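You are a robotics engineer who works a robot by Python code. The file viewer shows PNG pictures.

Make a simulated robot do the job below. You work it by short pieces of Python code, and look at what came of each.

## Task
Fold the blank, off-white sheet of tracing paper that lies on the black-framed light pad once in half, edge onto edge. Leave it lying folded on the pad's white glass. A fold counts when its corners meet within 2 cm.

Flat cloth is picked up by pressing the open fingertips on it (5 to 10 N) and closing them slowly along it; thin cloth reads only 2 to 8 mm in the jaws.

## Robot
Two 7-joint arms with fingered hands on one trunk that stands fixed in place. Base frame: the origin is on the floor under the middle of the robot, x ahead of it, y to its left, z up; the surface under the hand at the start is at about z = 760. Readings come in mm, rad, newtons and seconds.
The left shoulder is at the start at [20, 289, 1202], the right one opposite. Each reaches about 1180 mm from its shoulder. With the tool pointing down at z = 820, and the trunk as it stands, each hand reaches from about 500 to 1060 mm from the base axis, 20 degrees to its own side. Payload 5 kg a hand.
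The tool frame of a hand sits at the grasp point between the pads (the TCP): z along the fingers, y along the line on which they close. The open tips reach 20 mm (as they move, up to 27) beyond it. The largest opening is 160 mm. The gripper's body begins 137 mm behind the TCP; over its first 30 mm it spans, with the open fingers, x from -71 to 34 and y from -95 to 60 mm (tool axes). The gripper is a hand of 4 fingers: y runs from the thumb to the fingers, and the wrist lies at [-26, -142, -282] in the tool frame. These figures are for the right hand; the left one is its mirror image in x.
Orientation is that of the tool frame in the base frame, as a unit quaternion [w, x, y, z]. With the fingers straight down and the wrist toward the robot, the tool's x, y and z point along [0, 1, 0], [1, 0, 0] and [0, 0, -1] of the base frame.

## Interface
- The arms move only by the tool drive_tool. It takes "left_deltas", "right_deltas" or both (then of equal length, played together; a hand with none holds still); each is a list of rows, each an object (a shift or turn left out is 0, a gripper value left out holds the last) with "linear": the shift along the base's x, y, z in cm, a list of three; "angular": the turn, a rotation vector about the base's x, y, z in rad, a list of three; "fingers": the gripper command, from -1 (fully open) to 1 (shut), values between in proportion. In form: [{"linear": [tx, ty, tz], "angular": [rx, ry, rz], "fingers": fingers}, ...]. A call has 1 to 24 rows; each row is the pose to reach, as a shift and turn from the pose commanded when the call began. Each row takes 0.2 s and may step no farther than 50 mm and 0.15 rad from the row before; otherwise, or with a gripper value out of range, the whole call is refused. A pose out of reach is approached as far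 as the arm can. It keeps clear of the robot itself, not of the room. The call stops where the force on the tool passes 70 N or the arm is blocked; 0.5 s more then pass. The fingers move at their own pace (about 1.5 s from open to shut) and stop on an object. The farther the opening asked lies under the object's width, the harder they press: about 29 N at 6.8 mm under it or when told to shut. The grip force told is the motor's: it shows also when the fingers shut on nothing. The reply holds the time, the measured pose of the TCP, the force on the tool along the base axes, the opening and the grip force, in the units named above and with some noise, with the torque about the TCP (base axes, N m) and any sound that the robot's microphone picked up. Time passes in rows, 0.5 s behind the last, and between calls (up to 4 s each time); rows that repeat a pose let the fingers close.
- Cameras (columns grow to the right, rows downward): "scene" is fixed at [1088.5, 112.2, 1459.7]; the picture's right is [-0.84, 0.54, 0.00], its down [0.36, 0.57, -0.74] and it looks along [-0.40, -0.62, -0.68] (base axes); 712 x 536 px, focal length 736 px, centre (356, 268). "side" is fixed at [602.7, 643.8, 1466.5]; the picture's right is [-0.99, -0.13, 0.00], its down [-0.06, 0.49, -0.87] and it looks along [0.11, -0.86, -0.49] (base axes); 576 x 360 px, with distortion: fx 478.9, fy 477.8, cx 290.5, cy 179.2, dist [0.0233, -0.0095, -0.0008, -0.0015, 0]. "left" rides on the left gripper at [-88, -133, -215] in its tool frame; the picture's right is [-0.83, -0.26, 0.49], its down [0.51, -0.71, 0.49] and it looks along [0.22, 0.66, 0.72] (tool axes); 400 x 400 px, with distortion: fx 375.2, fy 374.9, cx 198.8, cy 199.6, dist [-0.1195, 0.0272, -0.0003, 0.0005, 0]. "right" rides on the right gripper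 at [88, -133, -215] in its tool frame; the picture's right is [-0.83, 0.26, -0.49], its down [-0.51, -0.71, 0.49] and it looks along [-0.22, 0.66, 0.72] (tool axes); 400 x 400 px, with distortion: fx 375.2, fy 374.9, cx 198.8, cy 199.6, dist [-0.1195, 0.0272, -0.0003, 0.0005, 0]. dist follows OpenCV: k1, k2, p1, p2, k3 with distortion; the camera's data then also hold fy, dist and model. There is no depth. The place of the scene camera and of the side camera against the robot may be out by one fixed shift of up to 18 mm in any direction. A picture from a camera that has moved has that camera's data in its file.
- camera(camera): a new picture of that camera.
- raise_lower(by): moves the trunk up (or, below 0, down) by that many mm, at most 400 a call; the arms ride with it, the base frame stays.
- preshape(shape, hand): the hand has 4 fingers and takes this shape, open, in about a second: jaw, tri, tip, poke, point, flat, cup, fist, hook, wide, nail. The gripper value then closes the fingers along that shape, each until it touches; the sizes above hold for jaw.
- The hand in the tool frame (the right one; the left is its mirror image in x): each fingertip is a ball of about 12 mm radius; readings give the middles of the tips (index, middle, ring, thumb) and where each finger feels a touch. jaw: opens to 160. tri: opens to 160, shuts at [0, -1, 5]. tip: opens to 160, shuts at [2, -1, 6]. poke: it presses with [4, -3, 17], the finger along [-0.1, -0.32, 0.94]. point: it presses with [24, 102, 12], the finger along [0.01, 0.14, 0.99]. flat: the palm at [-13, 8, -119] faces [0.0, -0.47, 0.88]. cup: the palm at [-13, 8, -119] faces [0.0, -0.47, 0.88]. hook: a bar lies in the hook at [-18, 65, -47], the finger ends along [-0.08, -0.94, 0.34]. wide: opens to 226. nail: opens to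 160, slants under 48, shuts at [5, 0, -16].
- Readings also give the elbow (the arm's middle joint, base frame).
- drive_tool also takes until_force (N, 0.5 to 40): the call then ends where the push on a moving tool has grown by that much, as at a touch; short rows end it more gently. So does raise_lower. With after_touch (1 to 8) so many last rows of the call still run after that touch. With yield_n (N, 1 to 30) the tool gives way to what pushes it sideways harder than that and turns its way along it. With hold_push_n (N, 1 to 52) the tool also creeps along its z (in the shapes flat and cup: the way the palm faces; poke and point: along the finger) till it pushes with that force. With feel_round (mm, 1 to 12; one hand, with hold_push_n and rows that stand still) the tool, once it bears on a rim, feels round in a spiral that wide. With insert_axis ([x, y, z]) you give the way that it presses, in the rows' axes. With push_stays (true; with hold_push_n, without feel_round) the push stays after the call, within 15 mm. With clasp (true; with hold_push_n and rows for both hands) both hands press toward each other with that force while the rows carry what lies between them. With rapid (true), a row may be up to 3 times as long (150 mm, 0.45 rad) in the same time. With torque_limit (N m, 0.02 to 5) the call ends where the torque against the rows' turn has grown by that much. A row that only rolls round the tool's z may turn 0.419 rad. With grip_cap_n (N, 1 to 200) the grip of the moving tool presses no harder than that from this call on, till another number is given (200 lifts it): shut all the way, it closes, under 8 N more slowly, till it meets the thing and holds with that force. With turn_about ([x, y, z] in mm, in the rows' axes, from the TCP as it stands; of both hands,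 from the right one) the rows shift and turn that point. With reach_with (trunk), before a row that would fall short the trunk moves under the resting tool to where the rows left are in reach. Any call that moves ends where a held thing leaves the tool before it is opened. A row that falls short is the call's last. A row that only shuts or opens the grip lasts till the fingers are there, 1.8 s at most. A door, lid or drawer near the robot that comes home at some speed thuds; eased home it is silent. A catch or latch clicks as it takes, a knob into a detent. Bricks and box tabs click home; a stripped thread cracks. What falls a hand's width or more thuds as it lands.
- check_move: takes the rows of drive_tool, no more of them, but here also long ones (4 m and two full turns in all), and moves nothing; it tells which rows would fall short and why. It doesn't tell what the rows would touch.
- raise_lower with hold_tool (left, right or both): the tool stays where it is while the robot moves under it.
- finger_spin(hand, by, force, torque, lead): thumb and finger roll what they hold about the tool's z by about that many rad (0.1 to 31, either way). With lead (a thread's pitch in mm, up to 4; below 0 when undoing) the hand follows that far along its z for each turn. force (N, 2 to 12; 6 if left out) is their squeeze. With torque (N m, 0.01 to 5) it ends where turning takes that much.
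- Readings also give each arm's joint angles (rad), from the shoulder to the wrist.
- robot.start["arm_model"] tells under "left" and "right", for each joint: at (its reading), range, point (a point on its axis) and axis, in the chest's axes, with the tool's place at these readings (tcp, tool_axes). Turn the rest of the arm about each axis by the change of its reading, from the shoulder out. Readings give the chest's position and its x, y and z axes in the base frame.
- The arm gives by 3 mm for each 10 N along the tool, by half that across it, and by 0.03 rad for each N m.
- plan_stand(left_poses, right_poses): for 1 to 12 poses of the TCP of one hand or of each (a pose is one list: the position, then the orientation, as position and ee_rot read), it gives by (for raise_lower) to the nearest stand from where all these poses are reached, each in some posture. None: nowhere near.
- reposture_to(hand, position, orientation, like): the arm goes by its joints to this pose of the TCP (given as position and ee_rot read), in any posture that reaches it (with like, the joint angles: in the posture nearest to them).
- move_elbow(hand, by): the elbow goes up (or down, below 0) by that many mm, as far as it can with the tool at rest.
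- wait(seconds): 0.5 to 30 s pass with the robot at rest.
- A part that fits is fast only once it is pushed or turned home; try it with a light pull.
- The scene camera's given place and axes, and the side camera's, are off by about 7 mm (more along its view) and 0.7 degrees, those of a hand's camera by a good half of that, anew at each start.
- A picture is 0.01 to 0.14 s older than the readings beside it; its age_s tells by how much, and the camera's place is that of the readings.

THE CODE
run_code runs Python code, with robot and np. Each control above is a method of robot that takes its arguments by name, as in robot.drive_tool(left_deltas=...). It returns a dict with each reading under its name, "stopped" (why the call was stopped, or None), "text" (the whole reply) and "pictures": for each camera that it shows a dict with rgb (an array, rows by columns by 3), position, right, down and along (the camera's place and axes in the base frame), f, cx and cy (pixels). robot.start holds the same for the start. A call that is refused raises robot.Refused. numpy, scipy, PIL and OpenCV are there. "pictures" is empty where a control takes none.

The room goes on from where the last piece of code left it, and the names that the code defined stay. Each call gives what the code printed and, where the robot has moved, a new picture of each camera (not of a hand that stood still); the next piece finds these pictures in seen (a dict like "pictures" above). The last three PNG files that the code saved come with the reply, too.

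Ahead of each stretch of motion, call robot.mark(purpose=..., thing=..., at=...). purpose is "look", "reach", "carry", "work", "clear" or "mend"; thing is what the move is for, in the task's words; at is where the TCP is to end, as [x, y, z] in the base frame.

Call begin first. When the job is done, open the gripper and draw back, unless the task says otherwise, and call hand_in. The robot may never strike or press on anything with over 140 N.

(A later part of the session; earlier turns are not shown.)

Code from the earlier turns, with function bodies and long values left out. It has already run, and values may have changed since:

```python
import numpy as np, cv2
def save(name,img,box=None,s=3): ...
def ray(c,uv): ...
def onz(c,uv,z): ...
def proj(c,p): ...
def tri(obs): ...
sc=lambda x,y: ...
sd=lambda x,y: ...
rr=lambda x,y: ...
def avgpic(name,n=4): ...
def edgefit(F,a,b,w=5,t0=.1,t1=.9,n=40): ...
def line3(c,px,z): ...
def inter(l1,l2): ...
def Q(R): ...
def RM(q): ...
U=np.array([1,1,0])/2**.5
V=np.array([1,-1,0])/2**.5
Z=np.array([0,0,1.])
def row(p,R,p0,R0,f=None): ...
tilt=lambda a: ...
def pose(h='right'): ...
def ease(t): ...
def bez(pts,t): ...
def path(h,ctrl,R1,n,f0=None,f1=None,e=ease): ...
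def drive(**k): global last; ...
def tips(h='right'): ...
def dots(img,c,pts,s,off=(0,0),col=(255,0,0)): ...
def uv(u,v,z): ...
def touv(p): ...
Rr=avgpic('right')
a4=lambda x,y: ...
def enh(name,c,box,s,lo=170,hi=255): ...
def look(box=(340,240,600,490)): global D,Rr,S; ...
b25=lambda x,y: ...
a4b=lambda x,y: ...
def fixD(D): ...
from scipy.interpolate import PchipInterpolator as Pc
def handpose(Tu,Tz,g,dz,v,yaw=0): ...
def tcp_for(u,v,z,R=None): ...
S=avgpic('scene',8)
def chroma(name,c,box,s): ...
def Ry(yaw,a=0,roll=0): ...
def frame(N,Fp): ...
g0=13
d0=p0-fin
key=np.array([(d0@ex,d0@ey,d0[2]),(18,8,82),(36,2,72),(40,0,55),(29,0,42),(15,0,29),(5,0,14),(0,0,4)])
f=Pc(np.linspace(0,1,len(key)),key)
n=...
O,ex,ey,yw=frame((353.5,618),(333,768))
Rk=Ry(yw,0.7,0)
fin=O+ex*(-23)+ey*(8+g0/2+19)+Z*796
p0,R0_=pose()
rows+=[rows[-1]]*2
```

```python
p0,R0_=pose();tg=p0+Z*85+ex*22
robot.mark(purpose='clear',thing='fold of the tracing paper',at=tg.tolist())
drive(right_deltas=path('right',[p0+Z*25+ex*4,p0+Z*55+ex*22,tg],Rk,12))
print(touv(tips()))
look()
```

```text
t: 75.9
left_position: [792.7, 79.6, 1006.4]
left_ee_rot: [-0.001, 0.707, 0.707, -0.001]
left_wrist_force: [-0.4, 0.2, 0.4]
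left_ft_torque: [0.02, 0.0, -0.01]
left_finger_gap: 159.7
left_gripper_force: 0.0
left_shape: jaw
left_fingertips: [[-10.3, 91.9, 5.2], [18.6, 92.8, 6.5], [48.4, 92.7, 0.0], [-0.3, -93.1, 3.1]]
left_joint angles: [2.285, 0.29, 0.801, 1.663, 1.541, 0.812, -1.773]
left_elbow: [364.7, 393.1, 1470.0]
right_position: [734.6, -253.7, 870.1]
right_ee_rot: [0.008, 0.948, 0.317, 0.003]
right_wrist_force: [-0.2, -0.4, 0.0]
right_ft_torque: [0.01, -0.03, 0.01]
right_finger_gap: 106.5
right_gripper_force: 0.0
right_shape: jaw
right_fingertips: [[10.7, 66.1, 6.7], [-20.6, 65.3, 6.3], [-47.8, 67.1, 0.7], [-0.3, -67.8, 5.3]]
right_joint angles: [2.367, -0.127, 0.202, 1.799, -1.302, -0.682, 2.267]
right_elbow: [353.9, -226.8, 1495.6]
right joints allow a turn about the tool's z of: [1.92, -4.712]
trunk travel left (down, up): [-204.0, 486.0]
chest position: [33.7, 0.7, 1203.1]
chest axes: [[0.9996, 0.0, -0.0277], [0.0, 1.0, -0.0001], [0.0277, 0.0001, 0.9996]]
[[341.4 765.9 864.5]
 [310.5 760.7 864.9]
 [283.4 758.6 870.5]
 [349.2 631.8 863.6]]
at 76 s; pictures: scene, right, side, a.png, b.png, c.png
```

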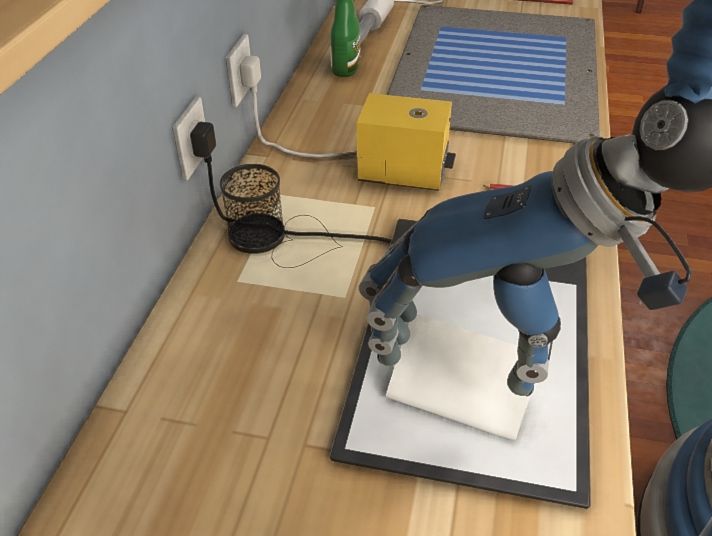

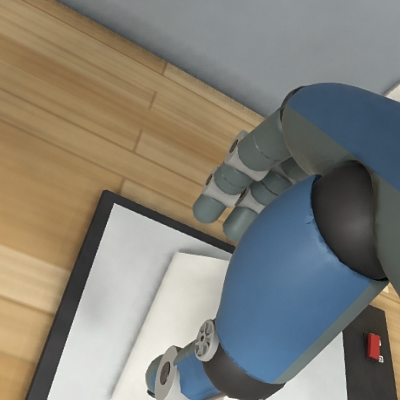

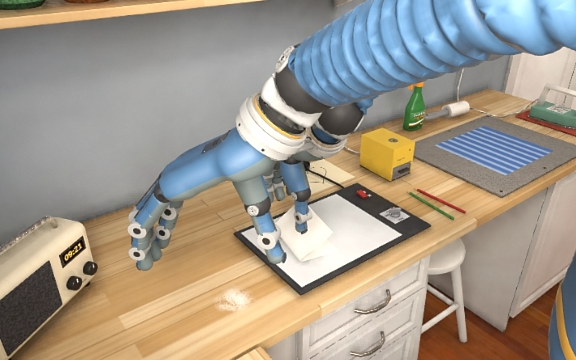

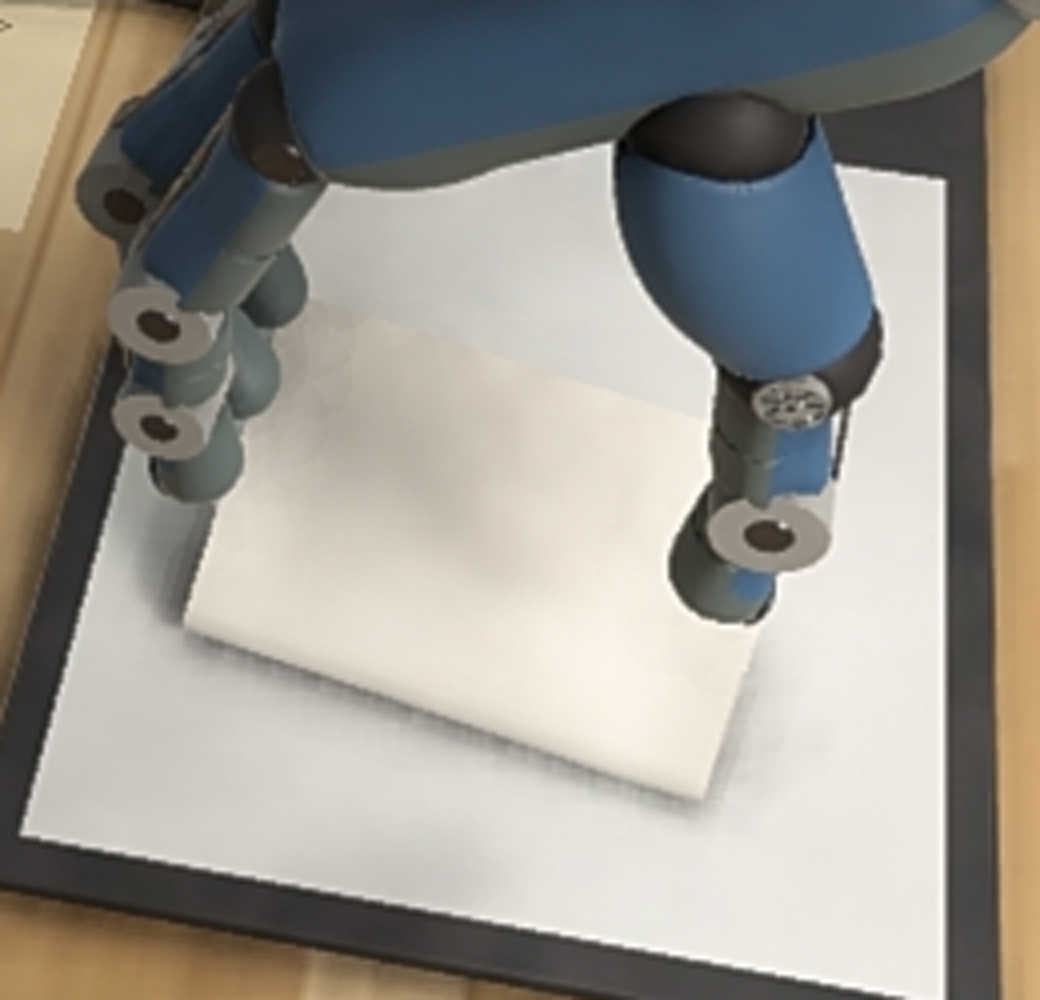

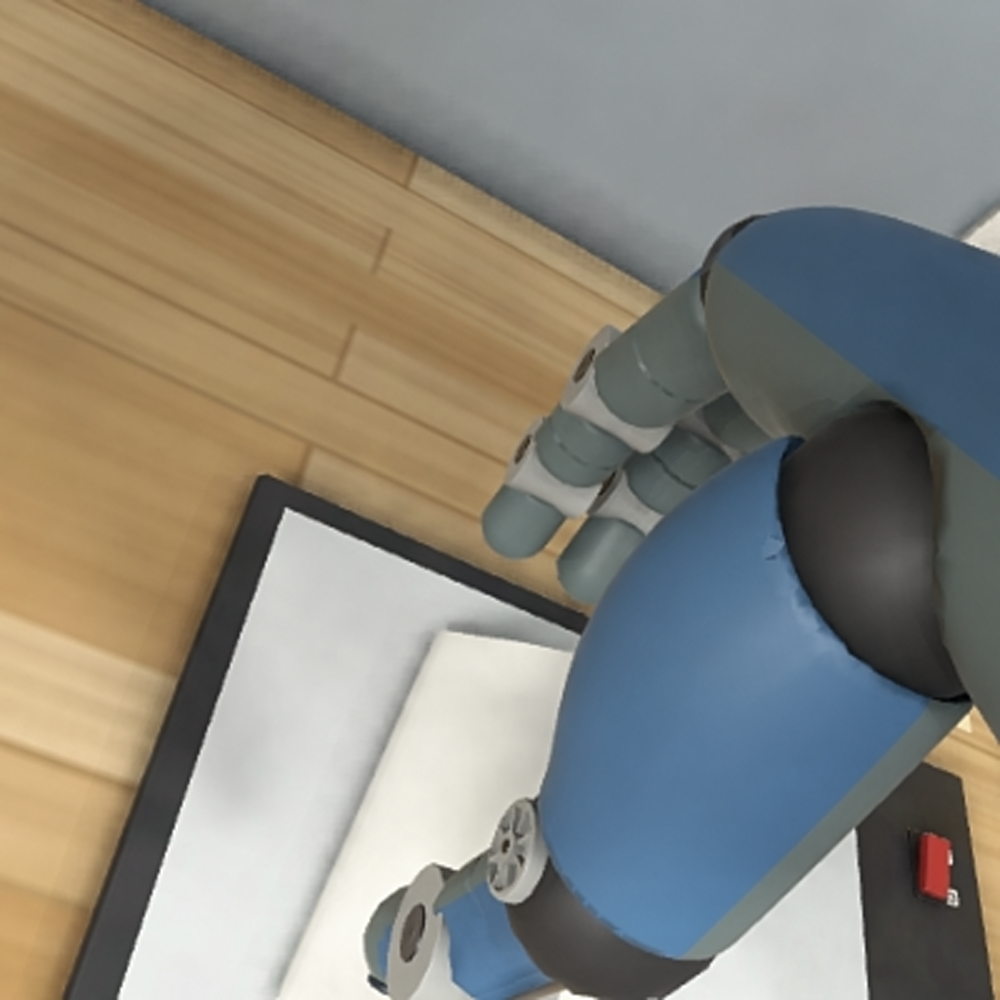

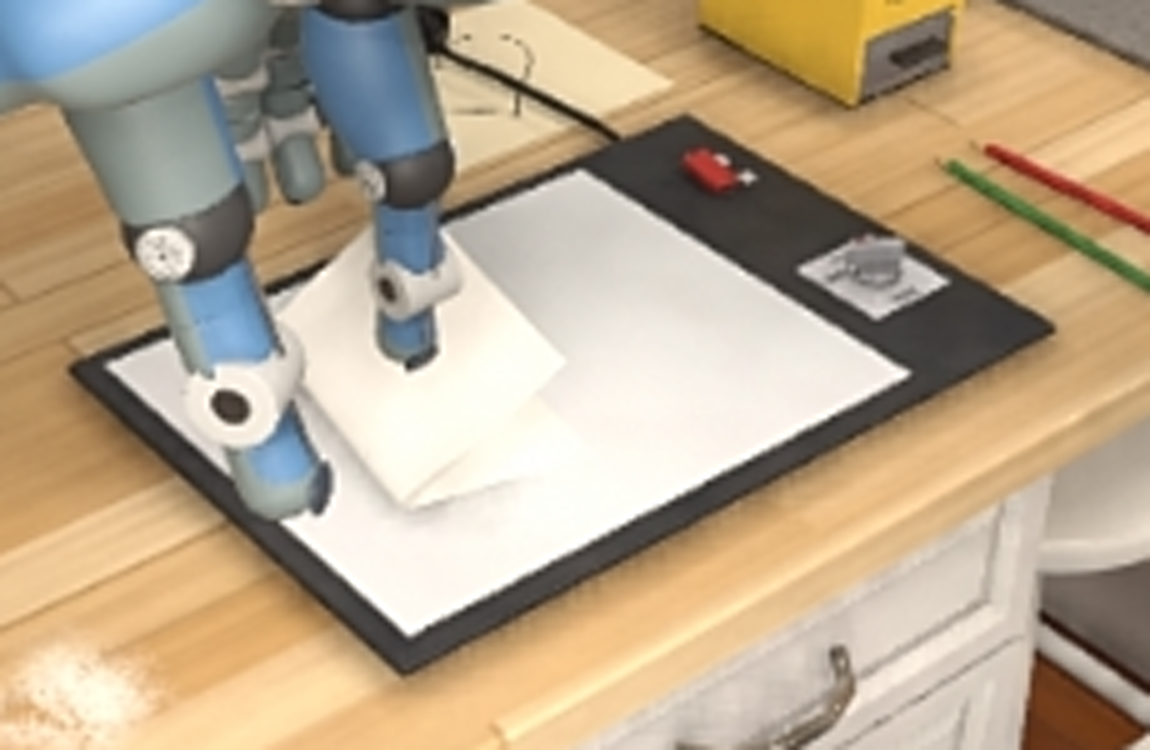

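```python
D=avgpic('side',8);Df=fixD(D)
for n,o in dict(foldN=[(S,a4(703,801)),(Df,sd(407,508))],foldF=[(S,a4(184,627)),(Rr,b25(442,631))]).items():
    p,r=tri(o);print(n,touv(p),r,[touv(onz(c,q,776)) for c,q in o])
for z in (815,820,825,830,835):print(z,touv(onz(Df,sd(567,360),z)),touv(onz(S,a4(305,297),z)),touv(onz(S,a4(705,418),z)))
print(touv(onz(Df,sd(586,444),772)))
chroma('a.png',D,(265,192,345,272),10)
enh('b.png',S,(370,300,560,460),6,170,250)
```

```text
foldN [354.6 619.9 776.9] [np.float64(0.6), np.float64(0.6)] [array([354.6, 619.9, 776. ]), array([353.2, 621.1, 776. ])]
foldF [329.4 769.  778. ] [np.float64(1.0), np.float64(1.0)] [array([326.8, 769.8, 776. ]), array([329.6, 769.3, 776. ])]
815 [257.6 622.3 815. ] [226.2 752.4 815. ] [249.6 631.  815. ]
820 [262.5 617.3 820. ] [231.  751.9 820. ] [254.3 631.5 820. ]
825 [267.3 612.2 825. ] [235.9 751.5 825. ] [258.9 631.9 825. ]
830 [272.2 607.2 830. ] [240.7 751.  830. ] [263.6 632.4 830. ]
835 [277.  602.1 835. ] [245.5 750.5 835. ] [268.2 632.9 835. ]
[254.1 610.1 772. ]
at 76 s; pictures: a.png, b.png
```

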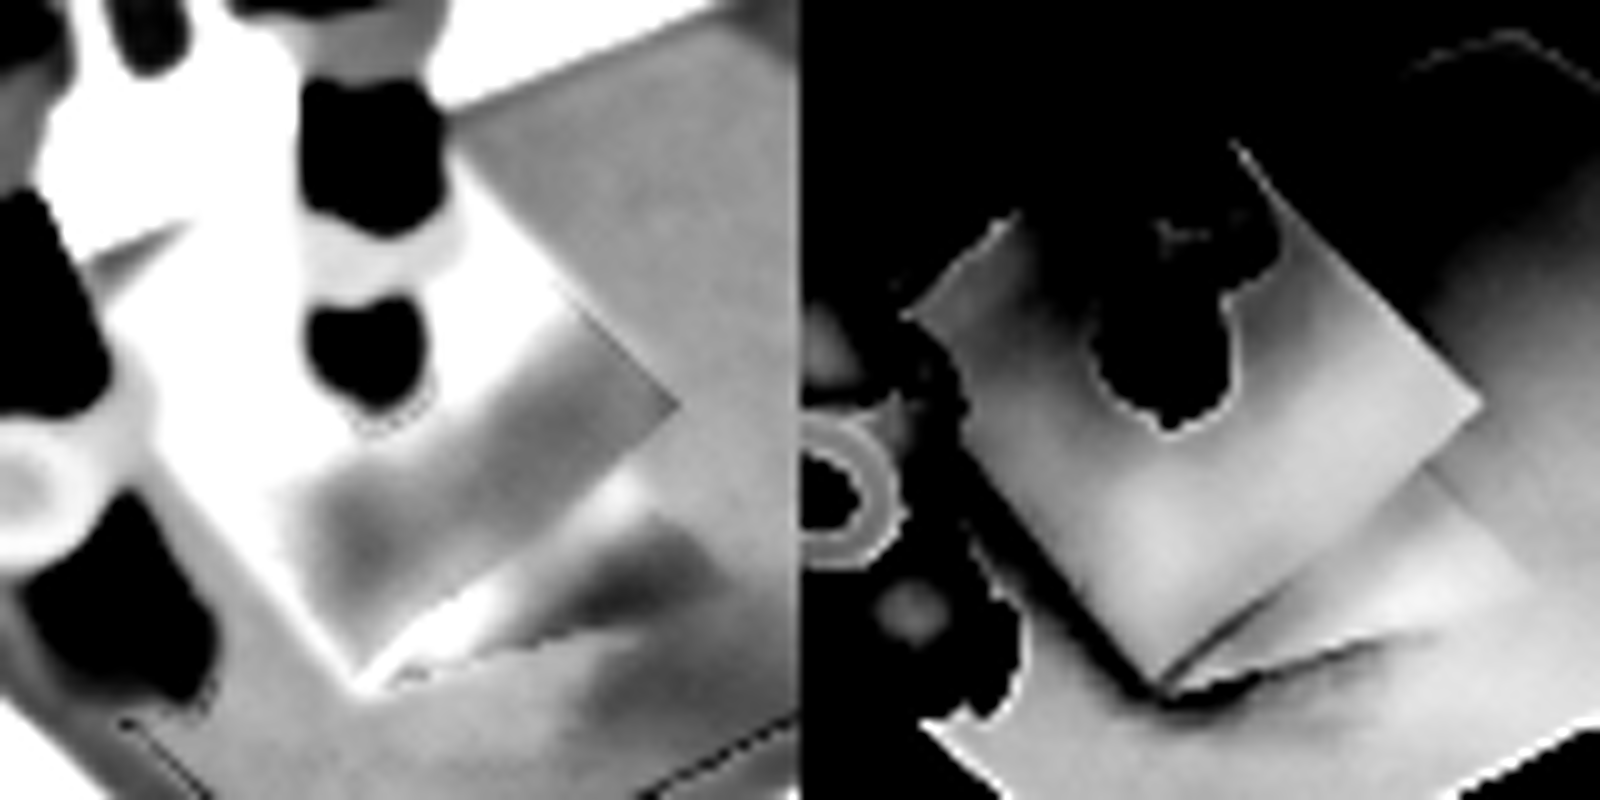

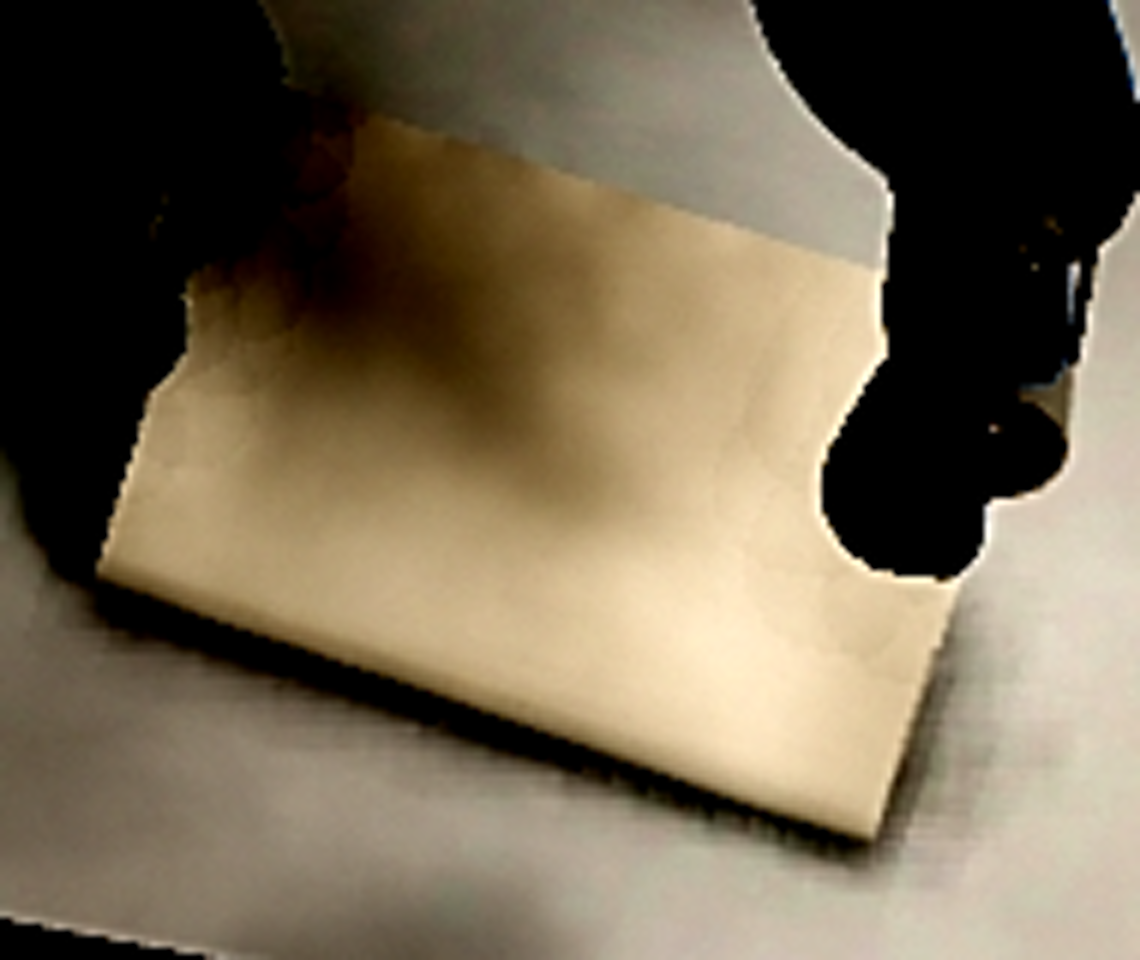

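```python
O,ex,ey,yw=frame((354.8,620),(329.5,769));print(yw)
Rk=Ry(yw-5,0.7,0);ty=Rk[:,1].copy();ty[2]=0
I=O+ey*143-ex*7
fin=I-Rk@np.array([17,g0/2+14,0]);fin[2]=794
p0,R0_=pose();d0=p0-fin;print(d0@ex,d0@ey,d0[2])
rows=path('right',[fin+ex*20+Z*65,fin+ex*18+Z*30,fin+Z*4],Rk,14)
for i,r in enumerate(rows): r['fingers']=float(1-(108+(g0-108)*min(1,(i+1)/7))/80)
robot.mark(purpose='work',thing='fold of the tracing paper',at=fin.tolist())
drive(right_deltas=rows)
print(touv(tips()))
look()
```

```text
-99.63683290806787
20.801529676942113 -40.90712319391255 76.10000000000002
t: 79.3
left_position: [792.6, 79.4, 1006.4]
left_ee_rot: [-0.002, 0.707, 0.707, -0.001]
left_wrist_force: [0.5, -0.1, 0.0]
left_ft_torque: [0.0, 0.0, 0.02]
left_finger_gap: 159.7
left_gripper_force: 0.0
left_shape: jaw
left_fingertips: [[-10.3, 91.9, 5.2], [18.6, 92.8, 6.5], [48.4, 92.7, 0.0], [-0.3, -93.1, 3.1]]
left_joint angles: [2.285, 0.29, 0.801, 1.663, 1.541, 0.812, -1.772]
left_elbow: [364.7, 393.1, 1470.0]
right_position: [740.6, -297.4, 796.9]
right_ee_rot: [0.008, 0.964, 0.264, 0.0]
right_wrist_force: [-0.3, -0.5, -0.4]
right_ft_torque: [-0.02, -0.02, 0.0]
right_finger_gap: 13.7
right_gripper_force: 0.1
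right_shape: jaw
right_fingertips: [[9.3, 18.3, 7.1], [-19.2, 19.2, 6.4], [-47.8, 19.7, 1.3], [-0.2, -20.1, 3.5]]
right_joint angles: [2.217, -0.12, 0.124, 1.723, -1.323, -0.667, 2.37]
right_elbow: [394.7, -234.1, 1440.7]
right joints allow a turn about the tool's z of: [1.92, -3.491]
trunk travel left (down, up): [-204.0, 486.0]
chest position: [33.9, 0.4, 1203.0]
chest axes: [[0.9996, 0.0, -0.0279], [0.0, 1.0, 0.0], [0.0279, 0.0, 0.9996]]
[[317.8 754.1 790. ]
 [290.  747.9 790.9]
 [262.2 741.2 796.1]
 [318.2 714.5 793.1]]
at 79 s; pictures: scene, right, side, a.png, b.png, c.png
```

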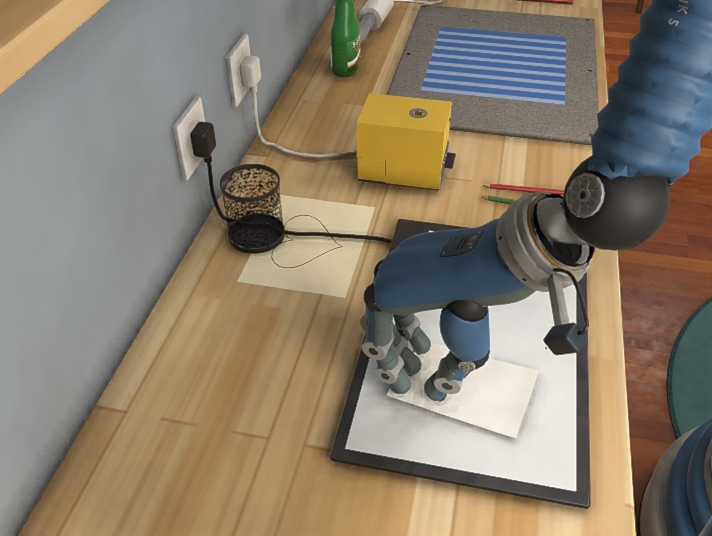

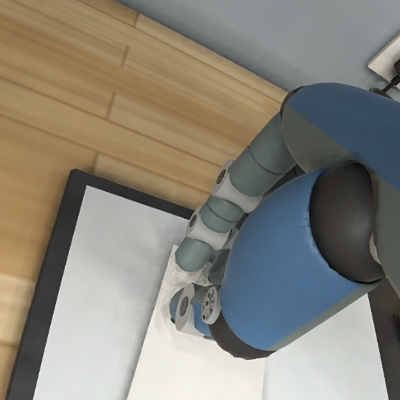

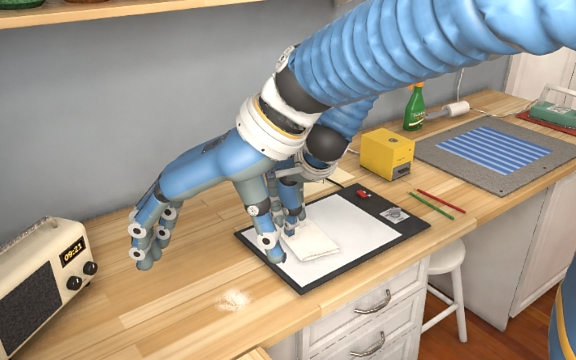

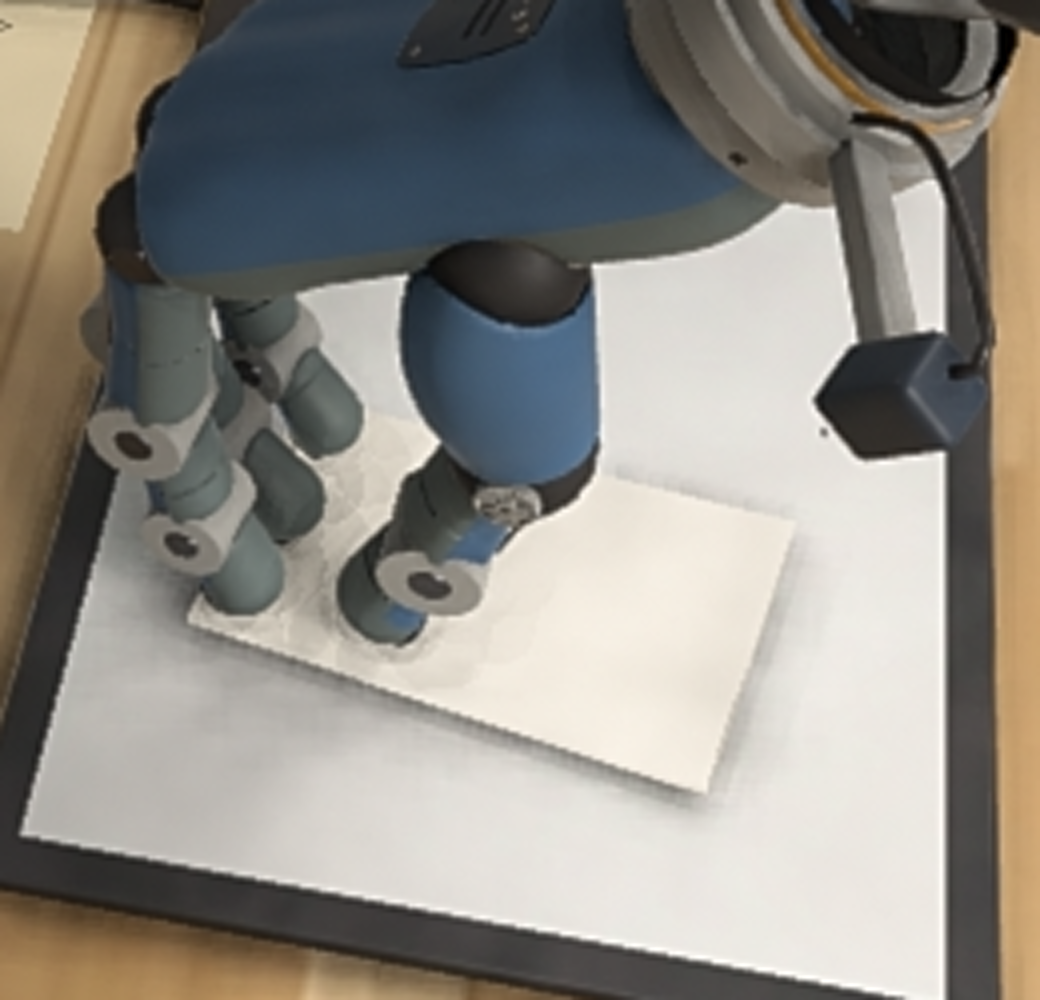

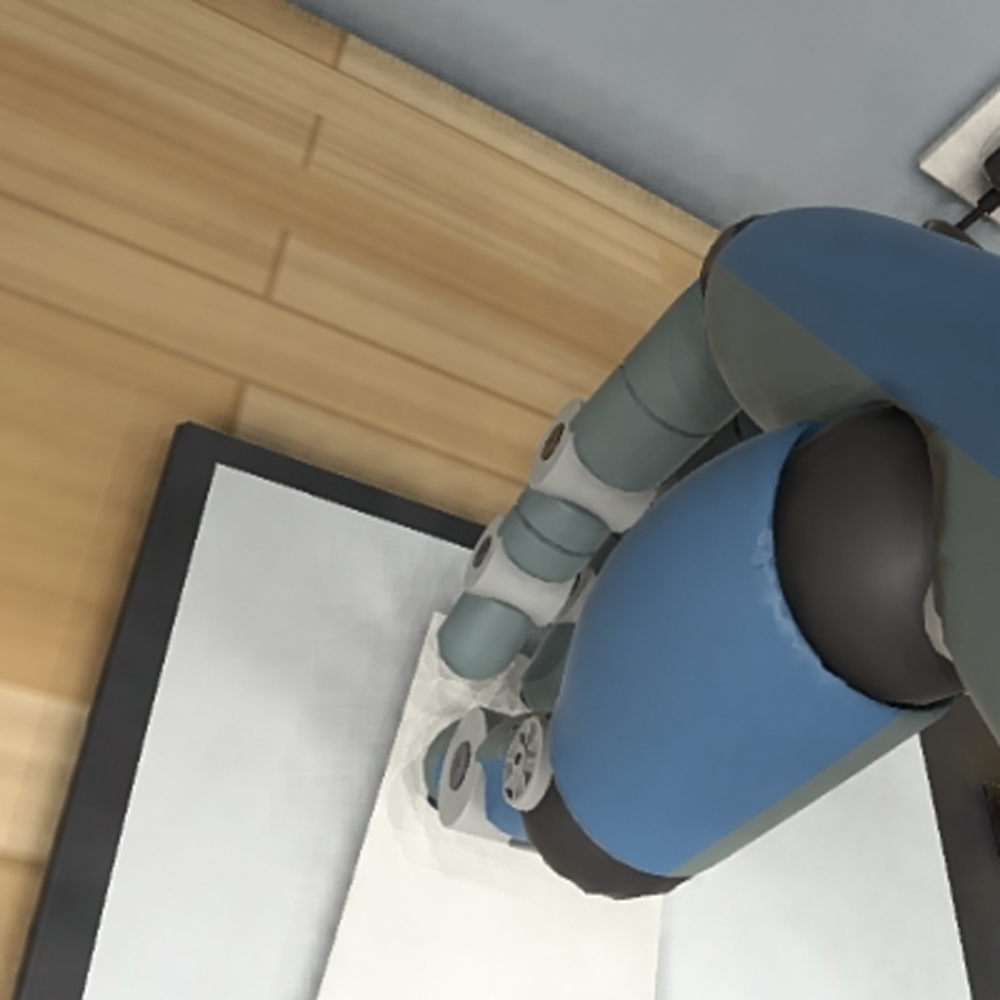

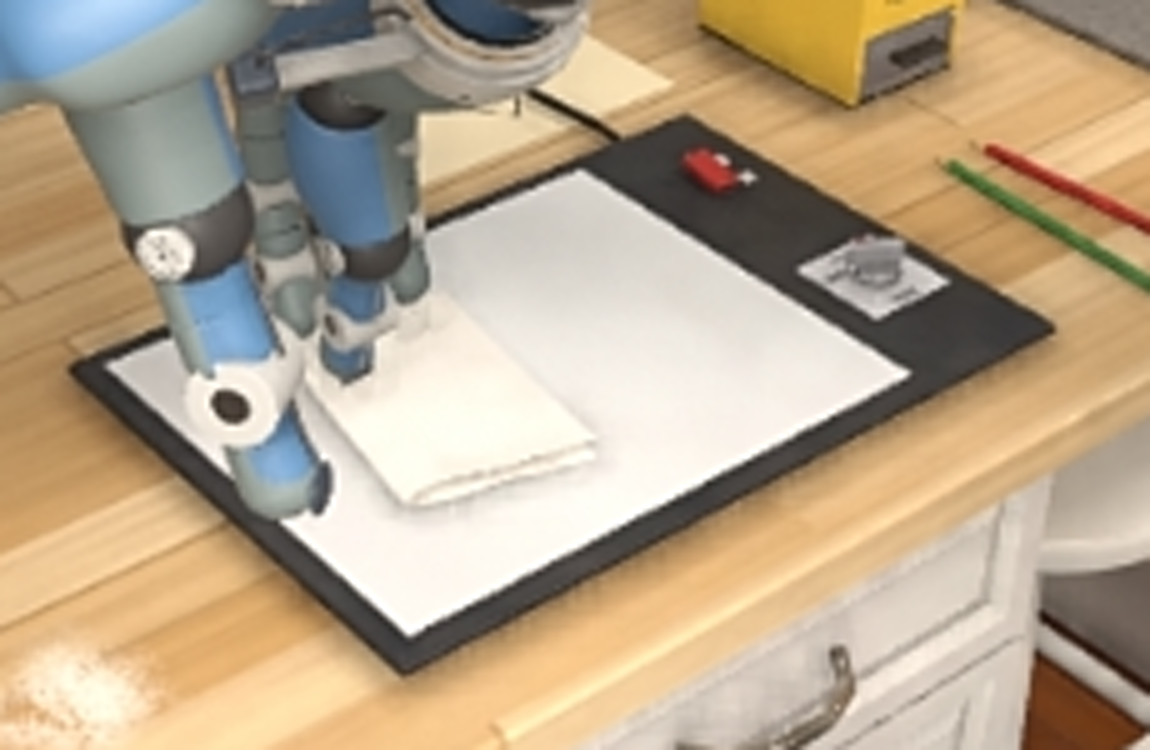

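```python
print(touv(onz(S,a4(707,794),778)),touv(onz(S,a4(187,622),776)),touv(onz(Rr,b25(435,613),776)))
O,ex,ey,yw=frame((355,619.5),(327.5,769));print(yw)
Rk=Ry(yw-4,1.0,0);ty=Rk[:,1].copy();ty[2]=0
I=O+ey*142-ex*6
fin=I-Rk@np.array([16,g0/2+13,0]);fin[2]=795
p0,R0_=pose();print(fin-p0)
rows=[row(fin,Rk,p0,R0_)]*4
for g in np.linspace(g0,108,20)[1:]:
    rows.append(row(fin-ty*(g-g0)/2,Rk,p0,R0_,1-g/80))
rows+=[rows[-1]]
robot.mark(purpose='work',thing='fold of the tracing paper',at=(fin-ty*47.5-3*Z).tolist())
drive(right_deltas=rows,hold_push_n=20)
print(touv(tips()))
look()
```

```text
[353.5 619.2 778. ] [324.8 769.3 776. ] [327.9 767.6 776. ]
-100.42284290582982
[ 0.4 -1.3 -1.9]
t: 84.8
left_position: [793.4, 82.1, 1006.0]
left_ee_rot: [0.0, 0.707, 0.707, -0.001]
left_wrist_force: [-0.7, -0.4, -0.3]
left_ft_torque: [0.01, -0.06, 0.0]
left_finger_gap: 159.7
left_gripper_force: 0.0
left_shape: jaw
left_fingertips: [[-10.3, 91.9, 5.2], [18.6, 92.8, 6.5], [48.4, 92.7, 0.0], [-0.3, -93.1, 3.1]]
left_joint angles: [2.281, 0.288, 0.801, 1.658, 1.543, 0.812, -1.777]
left_elbow: [365.7, 394.8, 1467.6]
right_position: [720.6, -258.3, 791.7]
right_ee_rot: [0.004, 0.965, 0.264, 0.005]
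right_wrist_force: [-0.2, -0.6, 21.2]
right_ft_torque: [0.13, 0.13, 0.13]
right_finger_gap: 107.7
right_gripper_force: 3.3
right_shape: jaw
right_fingertips: [[10.3, 54.3, 5.6], [-19.6, 63.9, 5.6], [-49.4, 55.3, 1.2], [-1.1, -74.2, 5.3]]
right_touch: [[17.2, 56.9, 19.3], [-15.8, 61.3, 19.6], -, [5.5, -84.9, 18.5]]
right_joint angles: [2.227, -0.197, 0.143, 1.761, -1.3, -0.651, 2.443]
right_elbow: [388.0, -194.4, 1444.4]
right joints allow a turn about the tool's z of: [1.745, -4.712]
trunk travel left (down, up): [-204.0, 486.0]
chest position: [31.4, 1.1, 1204.5]
chest axes: [[0.9997, 0.0, -0.0262], [0.0, 1.0, -0.0007], [0.0262, 0.0007, 0.9997]]
[[323.4 747.4 786.7]
 [292.  749.3 786.6]
 [265.3 733.5 790.7]
 [344.3 620.1 785.6]]
at 85 s; pictures: scene, right, side, a.png, b.png, c.png
```

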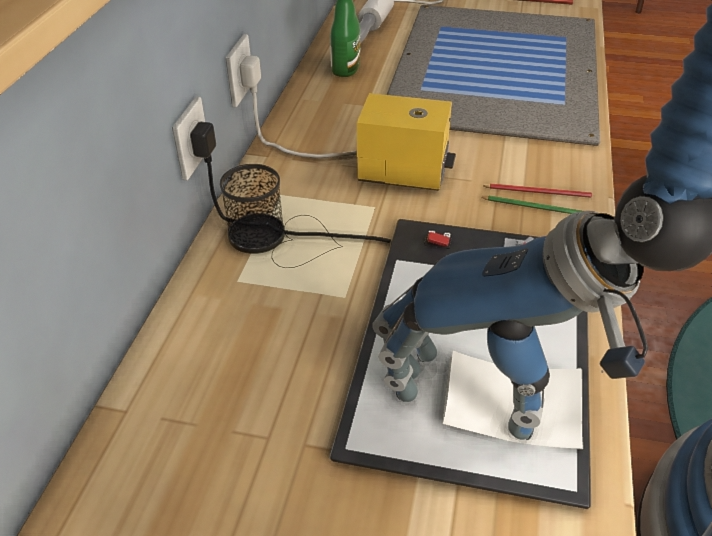

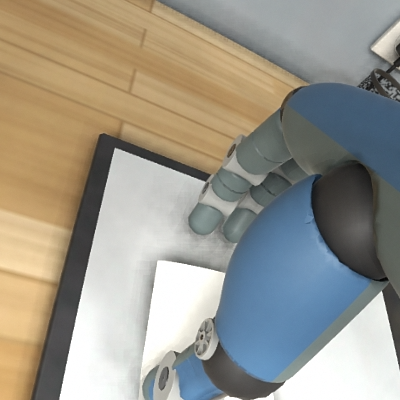

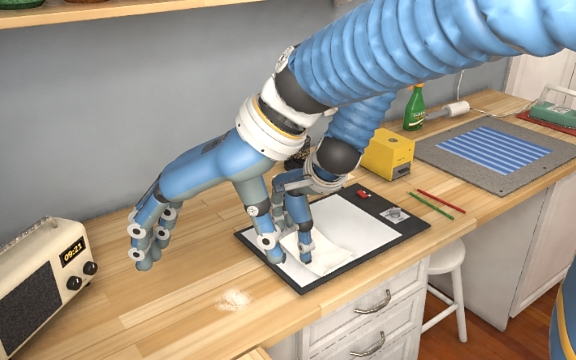

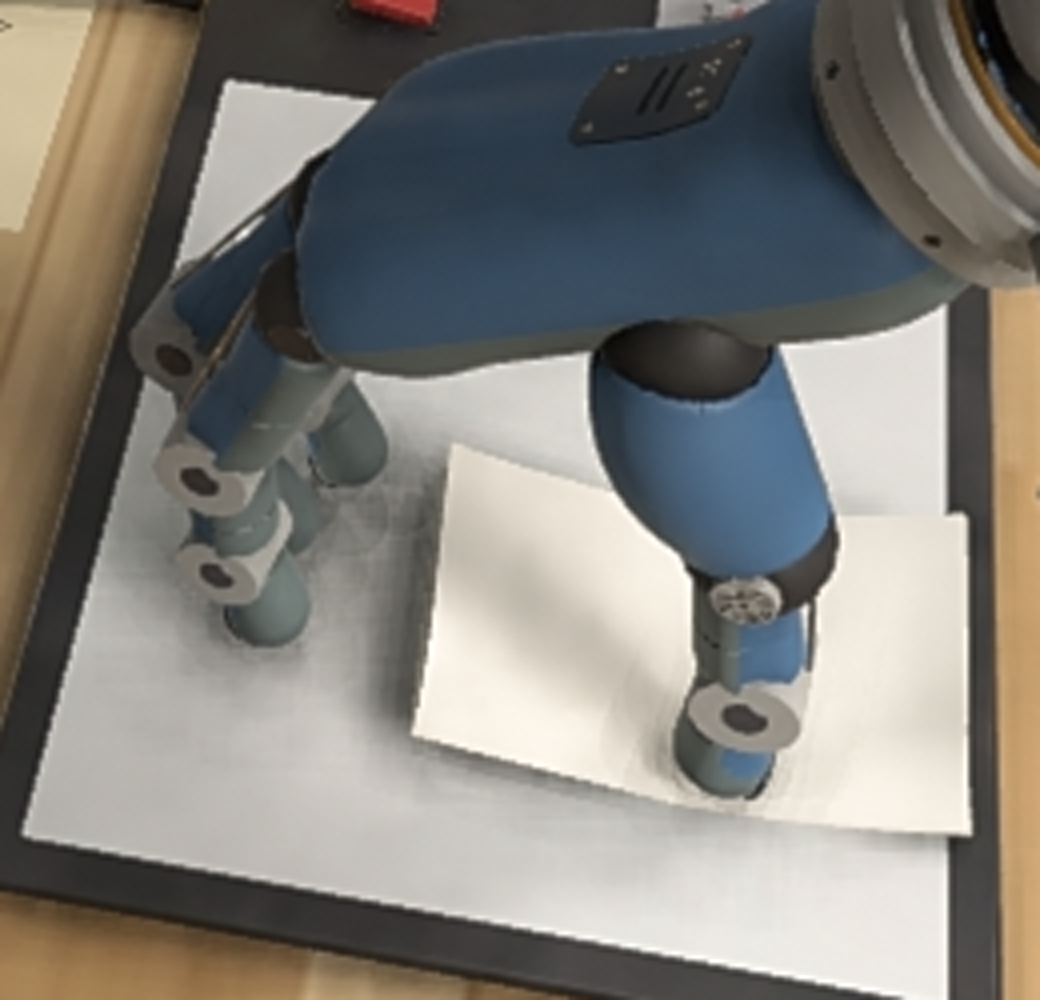

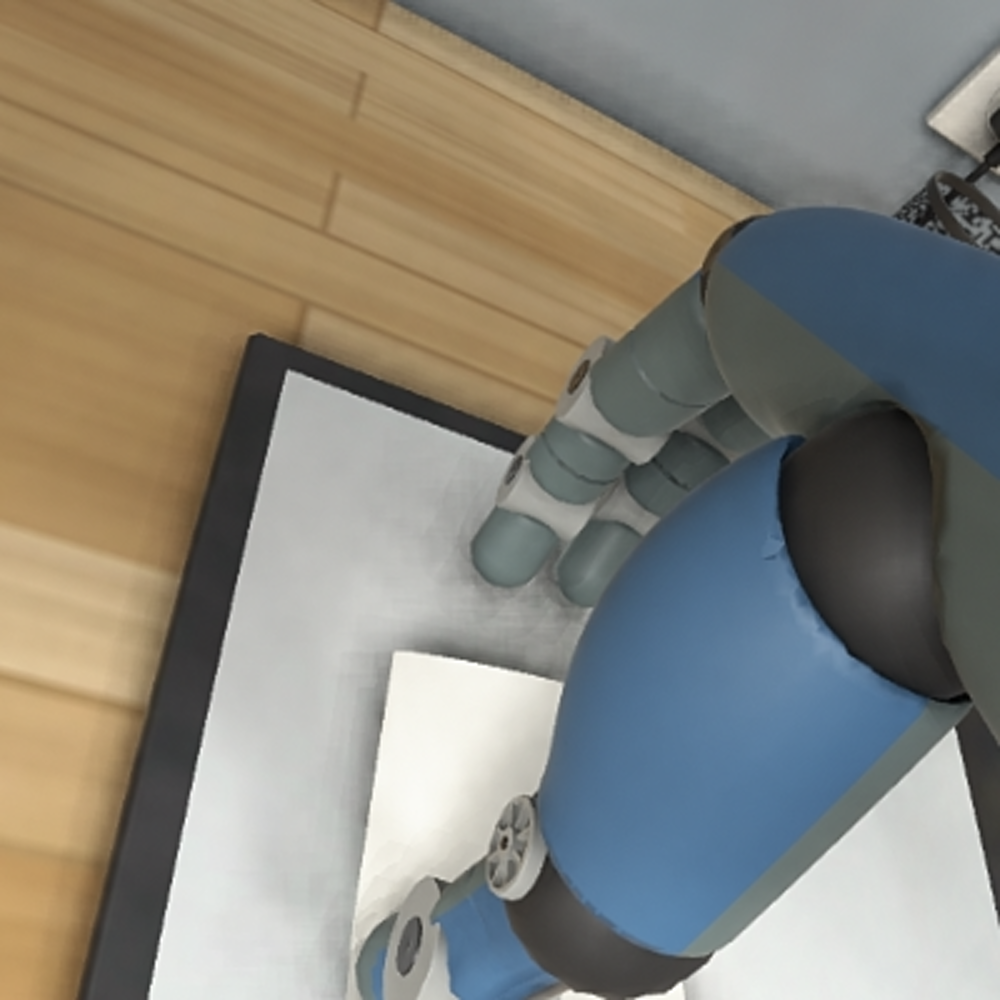

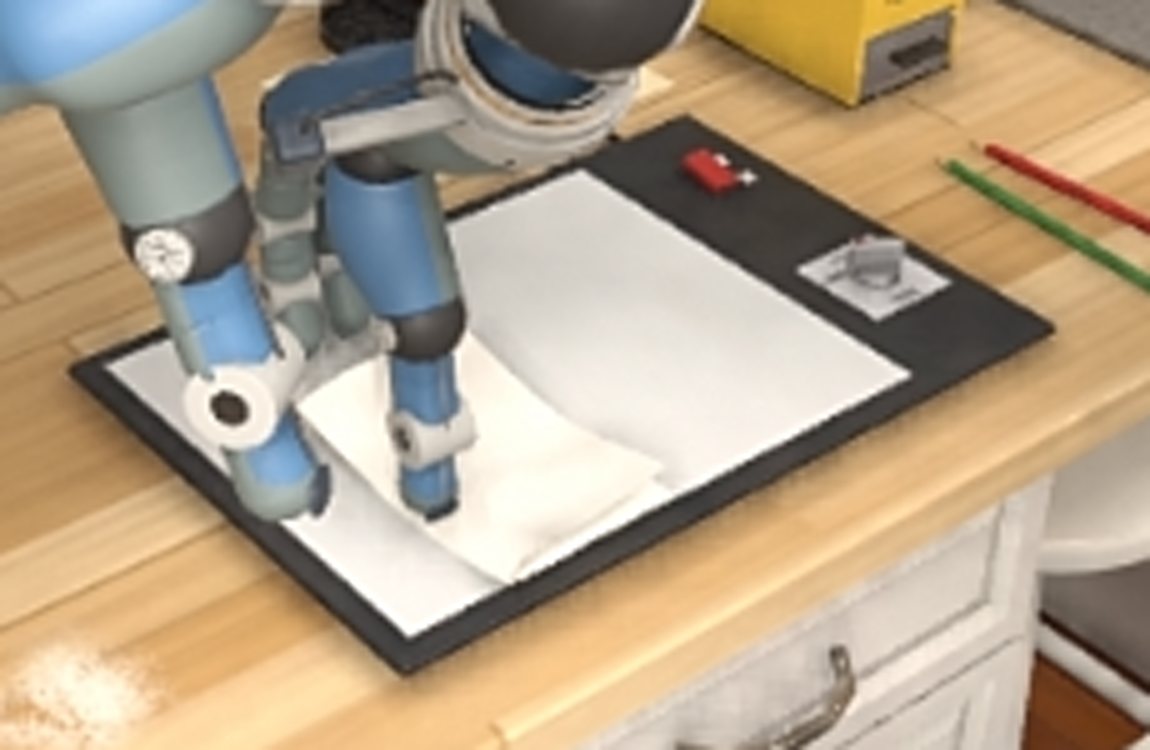

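```python
print(touv(onz(S,a4(971,835),778)),touv(onz(S,a4(412,735),782)),touv(onz(Rr,b25(395,650),782)))
p0,R0_=pose();th=p0+R0_@np.array([5.5,-82,19])
Rd=Ry(yw-4,4.0,0)
base=th-Rd@np.array([5.5,-82,19]);base[2]+=1
rows=[row(p0+(base-p0)*.5,Ry(yw-4,2.5,0),p0,R0_),row(base,Rd,p0,R0_),row(base,Rd,p0,R0_)]
n=12
rows+=[row(base+(V*52-U*10)*ease(i/n),Rd,p0,R0_) for i in range(1,n+1)]
robot.mark(purpose='mend',thing='sheet of tracing paper',at=(base+V*52-U*10).tolist())
drive(right_deltas=rows,hold_push_n=6)
print(touv(tips()))
look()
```

```text
[351.5 548.7 778. ] [354.4 700.5 782. ] [358.1 701.4 782. ]
t: 86.0
left_position: [794.4, 80.4, 1005.7]
left_ee_rot: [-0.001, 0.707, 0.707, -0.001]
left_wrist_force: [0.1, 0.1, -0.8]
left_ft_torque: [0.0, 0.04, -0.01]
left_finger_gap: 159.7
left_gripper_force: 0.0
left_shape: jaw
left_fingertips: [[-10.3, 91.9, 5.2], [18.6, 92.8, 6.5], [48.4, 92.7, 0.0], [-0.3, -93.1, 3.1]]
left_joint angles: [2.283, 0.29, 0.799, 1.663, 1.538, 0.81, -1.772]
left_elbow: [367.4, 394.1, 1467.7]
right_position: [717.5, -258.4, 793.6]
right_ee_rot: [0.017, 0.965, 0.261, 0.003]
right_wrist_force: [-0.5, 2.0, 2.8]
right_ft_torque: [0.35, 0.14, 0.01]
right_finger_gap: 106.0
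right_gripper_force: 0.0
right_shape: jaw
right_fingertips: [[10.9, 66.5, 5.9], [-19.2, 65.7, 6.2], [-49.5, 66.8, 1.5], [0.1, -67.6, 3.7]]
right_touch: [-, -, -, [6.2, -75.6, 18.6]]
right_joint angles: [2.234, -0.22, 0.141, 1.77, -1.29, -0.665, 2.454]
right_elbow: [383.9, -188.9, 1442.2]
right joints allow a turn about the tool's z of: [1.745, -4.712]
trunk travel left (down, up): [-204.0, 486.0]
chest position: [33.6, 0.6, 1204.3]
chest axes: [[0.9996, 0.0002, -0.0278], [-0.0002, 1.0, -0.0001], [0.0278, 0.0001, 0.9996]]
stopped in row 4 (right hand): the held thing left the tool; the commanded pose is now the measured one
[[318.2 757.3 790. ]
 [289.3 748.9 789.7]
 [259.8 742.1 794.6]
 [341.9 624.9 787.6]]
at 86 s; pictures: scene, right, side, a.png, b.png, c.png
```

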